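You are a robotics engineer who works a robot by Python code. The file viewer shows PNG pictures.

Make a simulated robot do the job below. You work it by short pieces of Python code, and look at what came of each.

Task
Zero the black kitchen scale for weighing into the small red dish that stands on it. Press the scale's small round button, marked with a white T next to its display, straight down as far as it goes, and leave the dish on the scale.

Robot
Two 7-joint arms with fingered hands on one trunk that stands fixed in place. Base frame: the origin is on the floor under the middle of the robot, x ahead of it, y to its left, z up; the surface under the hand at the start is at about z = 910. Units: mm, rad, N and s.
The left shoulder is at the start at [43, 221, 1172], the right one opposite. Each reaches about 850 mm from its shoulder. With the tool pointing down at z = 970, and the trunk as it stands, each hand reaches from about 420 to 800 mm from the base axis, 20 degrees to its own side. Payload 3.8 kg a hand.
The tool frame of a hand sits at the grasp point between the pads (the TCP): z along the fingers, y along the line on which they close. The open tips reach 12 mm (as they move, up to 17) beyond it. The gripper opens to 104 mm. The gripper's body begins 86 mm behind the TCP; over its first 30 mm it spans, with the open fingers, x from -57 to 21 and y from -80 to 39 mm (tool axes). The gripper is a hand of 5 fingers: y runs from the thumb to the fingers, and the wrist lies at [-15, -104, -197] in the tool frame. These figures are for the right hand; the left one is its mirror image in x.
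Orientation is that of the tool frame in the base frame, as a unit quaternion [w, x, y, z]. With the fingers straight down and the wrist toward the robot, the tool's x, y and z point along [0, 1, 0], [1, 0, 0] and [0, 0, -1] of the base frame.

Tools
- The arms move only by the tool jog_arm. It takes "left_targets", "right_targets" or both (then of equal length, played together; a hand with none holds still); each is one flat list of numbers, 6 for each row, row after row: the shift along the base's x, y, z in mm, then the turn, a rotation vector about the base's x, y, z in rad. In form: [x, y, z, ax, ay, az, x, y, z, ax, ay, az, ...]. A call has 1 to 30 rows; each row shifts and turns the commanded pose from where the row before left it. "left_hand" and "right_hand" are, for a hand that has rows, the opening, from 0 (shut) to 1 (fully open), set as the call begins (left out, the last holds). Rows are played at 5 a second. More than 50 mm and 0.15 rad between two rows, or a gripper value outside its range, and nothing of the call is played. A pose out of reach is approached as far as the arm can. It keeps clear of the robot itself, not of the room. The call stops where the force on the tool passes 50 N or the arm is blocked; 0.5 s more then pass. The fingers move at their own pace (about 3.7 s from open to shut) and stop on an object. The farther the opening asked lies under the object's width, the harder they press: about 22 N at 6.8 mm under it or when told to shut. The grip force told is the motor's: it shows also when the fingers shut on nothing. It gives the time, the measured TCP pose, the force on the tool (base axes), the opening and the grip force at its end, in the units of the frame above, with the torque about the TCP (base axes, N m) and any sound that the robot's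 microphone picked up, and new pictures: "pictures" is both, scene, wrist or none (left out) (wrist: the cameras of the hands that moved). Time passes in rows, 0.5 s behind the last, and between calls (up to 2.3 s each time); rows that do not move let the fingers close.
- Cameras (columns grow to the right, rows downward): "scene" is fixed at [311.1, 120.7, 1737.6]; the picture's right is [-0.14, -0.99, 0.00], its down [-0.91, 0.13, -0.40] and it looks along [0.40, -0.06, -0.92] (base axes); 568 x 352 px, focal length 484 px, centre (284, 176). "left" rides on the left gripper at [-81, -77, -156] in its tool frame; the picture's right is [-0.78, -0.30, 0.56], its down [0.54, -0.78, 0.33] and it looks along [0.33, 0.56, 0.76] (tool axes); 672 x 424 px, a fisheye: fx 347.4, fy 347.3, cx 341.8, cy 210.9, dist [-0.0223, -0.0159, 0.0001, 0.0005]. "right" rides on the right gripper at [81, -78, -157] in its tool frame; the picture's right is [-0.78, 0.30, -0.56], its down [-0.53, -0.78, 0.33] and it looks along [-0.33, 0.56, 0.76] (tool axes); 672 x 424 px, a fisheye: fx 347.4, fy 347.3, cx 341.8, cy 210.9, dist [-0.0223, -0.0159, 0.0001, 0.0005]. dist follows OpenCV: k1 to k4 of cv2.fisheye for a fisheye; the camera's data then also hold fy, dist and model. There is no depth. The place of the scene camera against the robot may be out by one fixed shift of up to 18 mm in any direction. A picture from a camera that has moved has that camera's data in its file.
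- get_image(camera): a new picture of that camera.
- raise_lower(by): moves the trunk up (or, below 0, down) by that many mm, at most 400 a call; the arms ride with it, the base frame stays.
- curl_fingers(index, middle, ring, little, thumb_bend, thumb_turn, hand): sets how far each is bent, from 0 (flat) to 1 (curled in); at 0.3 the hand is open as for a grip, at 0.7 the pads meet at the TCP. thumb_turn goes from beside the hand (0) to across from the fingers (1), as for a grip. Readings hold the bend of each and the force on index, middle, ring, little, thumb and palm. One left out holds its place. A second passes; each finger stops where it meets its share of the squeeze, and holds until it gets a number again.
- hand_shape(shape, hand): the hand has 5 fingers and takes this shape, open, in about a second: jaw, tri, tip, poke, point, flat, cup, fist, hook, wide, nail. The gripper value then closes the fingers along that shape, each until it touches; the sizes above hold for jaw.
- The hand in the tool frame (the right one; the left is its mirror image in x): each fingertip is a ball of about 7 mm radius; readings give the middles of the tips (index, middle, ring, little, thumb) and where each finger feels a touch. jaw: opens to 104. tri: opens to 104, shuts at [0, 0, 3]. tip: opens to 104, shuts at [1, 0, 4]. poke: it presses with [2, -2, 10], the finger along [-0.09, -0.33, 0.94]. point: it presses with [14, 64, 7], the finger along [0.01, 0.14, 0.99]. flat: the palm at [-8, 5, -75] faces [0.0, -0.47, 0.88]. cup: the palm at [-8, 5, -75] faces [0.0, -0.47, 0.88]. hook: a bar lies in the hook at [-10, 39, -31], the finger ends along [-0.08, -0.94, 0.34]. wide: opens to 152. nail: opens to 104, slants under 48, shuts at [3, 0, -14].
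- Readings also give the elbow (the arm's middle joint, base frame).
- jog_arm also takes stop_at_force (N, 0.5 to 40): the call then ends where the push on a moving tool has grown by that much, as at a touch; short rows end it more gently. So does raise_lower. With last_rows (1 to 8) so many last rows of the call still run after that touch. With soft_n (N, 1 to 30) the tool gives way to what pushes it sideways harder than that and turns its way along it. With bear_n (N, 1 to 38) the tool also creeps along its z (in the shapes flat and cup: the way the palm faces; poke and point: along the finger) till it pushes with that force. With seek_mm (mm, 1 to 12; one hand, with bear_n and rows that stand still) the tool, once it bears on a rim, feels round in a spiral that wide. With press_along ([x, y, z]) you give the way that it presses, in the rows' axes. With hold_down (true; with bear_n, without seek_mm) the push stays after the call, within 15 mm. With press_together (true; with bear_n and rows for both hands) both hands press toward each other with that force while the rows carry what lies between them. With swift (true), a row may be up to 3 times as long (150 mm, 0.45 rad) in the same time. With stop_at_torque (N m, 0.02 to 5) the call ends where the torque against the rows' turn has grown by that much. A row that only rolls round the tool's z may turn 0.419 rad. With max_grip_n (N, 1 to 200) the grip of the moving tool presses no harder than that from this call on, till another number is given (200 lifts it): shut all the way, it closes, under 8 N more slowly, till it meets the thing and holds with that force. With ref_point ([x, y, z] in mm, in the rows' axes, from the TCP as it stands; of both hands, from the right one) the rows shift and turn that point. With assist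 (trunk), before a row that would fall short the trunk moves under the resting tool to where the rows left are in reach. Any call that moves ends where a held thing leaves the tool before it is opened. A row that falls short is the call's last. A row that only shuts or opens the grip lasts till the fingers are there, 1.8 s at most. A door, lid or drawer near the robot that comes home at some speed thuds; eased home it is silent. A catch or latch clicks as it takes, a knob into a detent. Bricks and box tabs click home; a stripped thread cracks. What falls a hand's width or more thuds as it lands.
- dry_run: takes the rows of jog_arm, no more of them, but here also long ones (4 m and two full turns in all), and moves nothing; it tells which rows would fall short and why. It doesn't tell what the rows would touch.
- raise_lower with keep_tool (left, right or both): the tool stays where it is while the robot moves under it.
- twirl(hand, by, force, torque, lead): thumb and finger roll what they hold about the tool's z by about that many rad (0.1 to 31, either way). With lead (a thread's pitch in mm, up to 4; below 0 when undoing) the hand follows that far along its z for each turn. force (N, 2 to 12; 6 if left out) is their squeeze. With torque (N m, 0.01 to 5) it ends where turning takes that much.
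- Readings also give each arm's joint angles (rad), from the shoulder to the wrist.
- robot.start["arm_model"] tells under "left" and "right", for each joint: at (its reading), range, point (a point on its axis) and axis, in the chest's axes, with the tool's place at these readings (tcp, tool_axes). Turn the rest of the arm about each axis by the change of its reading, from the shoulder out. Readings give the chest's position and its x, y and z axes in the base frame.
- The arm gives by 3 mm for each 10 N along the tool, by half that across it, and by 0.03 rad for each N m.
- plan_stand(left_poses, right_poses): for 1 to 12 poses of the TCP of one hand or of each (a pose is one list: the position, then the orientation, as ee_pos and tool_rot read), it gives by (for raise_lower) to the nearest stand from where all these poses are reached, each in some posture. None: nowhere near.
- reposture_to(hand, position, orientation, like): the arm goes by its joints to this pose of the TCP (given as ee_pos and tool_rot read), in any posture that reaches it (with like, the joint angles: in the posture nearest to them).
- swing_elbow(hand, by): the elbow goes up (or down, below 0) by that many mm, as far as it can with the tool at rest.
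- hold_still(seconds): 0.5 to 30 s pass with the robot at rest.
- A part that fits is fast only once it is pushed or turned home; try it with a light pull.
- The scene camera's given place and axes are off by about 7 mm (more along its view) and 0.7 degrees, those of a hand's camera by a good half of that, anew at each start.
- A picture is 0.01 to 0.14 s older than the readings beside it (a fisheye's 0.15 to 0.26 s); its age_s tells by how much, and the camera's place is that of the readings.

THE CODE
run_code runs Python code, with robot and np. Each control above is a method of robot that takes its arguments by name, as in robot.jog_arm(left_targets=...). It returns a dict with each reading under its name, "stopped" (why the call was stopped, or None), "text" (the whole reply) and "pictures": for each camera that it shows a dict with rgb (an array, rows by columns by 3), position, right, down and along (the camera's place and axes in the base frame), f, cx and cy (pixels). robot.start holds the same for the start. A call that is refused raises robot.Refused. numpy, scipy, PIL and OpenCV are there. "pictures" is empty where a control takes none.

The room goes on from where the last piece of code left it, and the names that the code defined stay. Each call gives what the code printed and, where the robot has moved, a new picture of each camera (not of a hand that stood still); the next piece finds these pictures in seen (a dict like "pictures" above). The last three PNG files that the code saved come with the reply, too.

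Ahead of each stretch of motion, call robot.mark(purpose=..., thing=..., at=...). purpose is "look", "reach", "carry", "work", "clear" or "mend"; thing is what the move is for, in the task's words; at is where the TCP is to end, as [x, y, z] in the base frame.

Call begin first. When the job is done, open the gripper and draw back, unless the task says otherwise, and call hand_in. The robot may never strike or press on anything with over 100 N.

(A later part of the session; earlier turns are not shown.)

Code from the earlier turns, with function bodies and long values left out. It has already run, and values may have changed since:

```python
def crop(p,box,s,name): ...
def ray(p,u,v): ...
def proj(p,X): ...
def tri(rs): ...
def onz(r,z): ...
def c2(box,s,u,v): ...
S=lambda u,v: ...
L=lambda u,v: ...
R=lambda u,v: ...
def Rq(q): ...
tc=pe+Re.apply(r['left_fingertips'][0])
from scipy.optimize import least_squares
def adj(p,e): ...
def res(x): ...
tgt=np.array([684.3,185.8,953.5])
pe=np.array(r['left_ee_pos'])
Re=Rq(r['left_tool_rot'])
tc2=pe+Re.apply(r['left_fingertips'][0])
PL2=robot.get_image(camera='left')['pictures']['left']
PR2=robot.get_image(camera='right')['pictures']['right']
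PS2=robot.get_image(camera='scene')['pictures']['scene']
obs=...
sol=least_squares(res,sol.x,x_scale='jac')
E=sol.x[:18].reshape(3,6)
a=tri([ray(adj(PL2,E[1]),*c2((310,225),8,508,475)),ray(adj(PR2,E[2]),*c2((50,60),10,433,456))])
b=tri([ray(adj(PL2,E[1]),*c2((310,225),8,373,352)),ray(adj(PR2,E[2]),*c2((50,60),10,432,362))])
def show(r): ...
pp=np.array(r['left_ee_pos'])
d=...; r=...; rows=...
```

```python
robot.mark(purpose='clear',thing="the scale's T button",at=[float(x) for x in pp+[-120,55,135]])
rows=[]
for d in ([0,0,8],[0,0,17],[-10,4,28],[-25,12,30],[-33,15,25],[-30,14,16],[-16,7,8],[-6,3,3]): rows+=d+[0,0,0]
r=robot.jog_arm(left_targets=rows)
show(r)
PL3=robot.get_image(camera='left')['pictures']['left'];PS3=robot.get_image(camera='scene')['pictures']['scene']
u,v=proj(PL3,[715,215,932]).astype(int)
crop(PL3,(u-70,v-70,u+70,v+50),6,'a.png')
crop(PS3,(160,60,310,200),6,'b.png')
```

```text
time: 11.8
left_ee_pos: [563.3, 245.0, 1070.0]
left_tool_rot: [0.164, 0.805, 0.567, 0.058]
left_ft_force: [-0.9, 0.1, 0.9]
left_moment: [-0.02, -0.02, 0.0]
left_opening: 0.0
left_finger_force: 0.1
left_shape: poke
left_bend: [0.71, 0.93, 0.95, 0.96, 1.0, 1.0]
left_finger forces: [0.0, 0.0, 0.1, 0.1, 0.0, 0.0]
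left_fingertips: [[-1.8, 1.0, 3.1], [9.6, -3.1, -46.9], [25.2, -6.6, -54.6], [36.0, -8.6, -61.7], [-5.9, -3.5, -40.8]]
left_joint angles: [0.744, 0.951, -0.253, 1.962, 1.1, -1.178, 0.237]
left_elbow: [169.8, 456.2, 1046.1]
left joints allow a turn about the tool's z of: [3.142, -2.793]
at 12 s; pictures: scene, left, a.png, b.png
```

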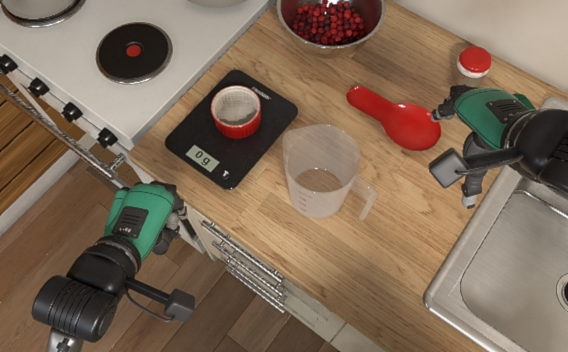

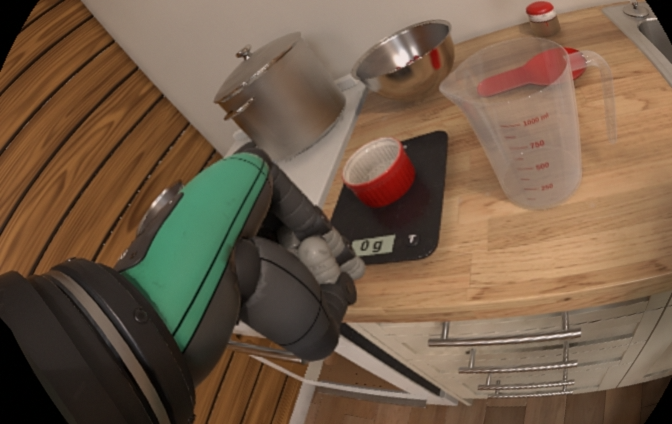

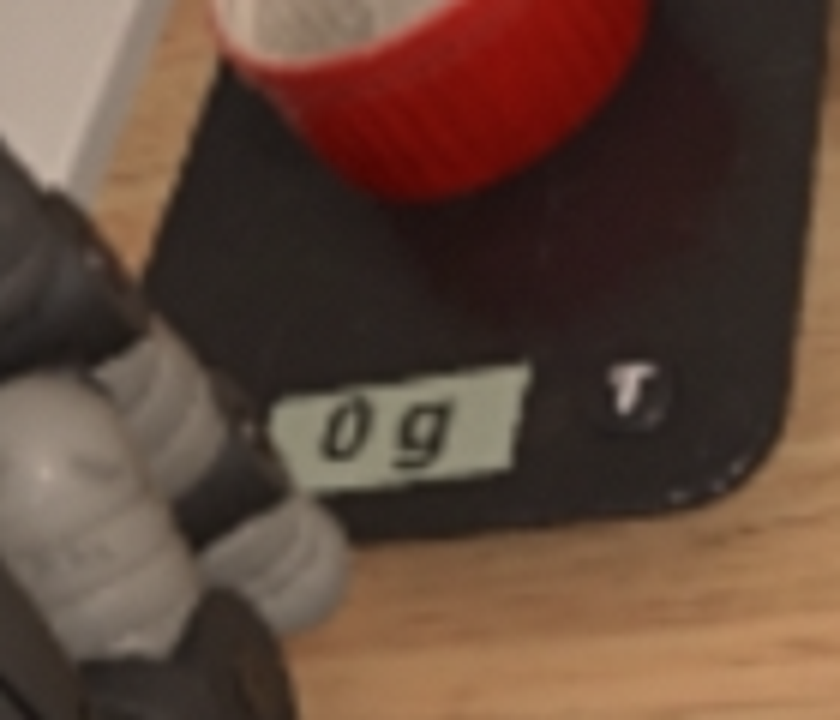

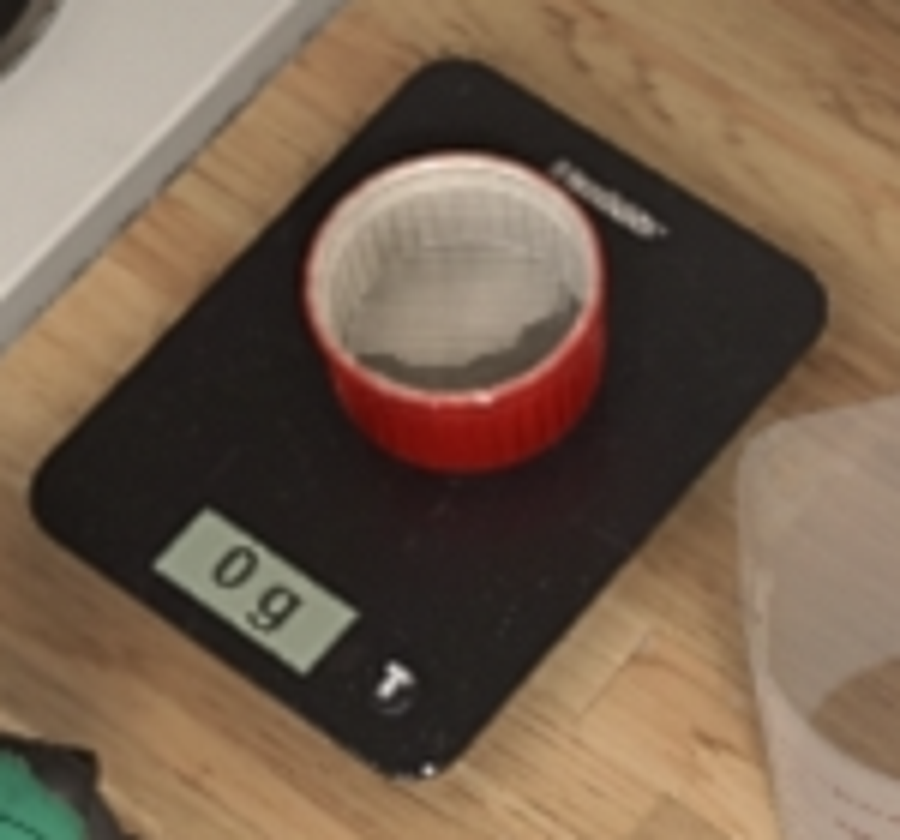

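```python
robot.mark(purpose='clear',thing="the scale's T button",at=[float(x) for x in r['left_ee_pos']])
r=robot.hand_shape(shape='jaw',hand='left');show(r)
```

```text
time: 12.7
left_ee_pos: [563.5, 244.7, 1069.7]
left_tool_rot: [0.163, 0.807, 0.565, 0.057]
left_ft_force: [0.6, 0.1, 0.0]
left_moment: [0.0, -0.03, 0.03]
left_opening: 96.7
left_finger_force: 0.1
left_shape: jaw
left_bend: [0.33, 0.33, 0.38, 0.41, 0.33, 0.97]
left_finger forces: [0.1, 0.0, 0.0, 0.0, 0.0, 0.0]
left_fingertips: [[-4.8, 53.7, 4.1], [10.5, 55.4, 3.8], [26.7, 48.6, 1.9], [43.3, 47.7, -15.4], [-0.1, -54.9, 3.1]]
left_joint angles: [0.745, 0.949, -0.253, 1.96, 1.1, -1.18, 0.236]
left_elbow: [169.8, 456.2, 1046.1]
at 13 s; pictures: scene, left
```

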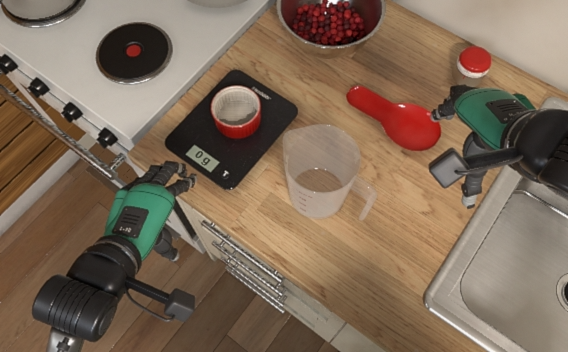

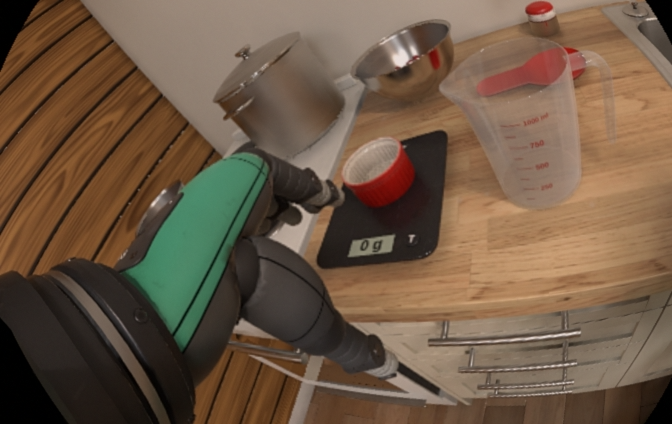

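Request:
hand_in()

```text
Handed in.
```

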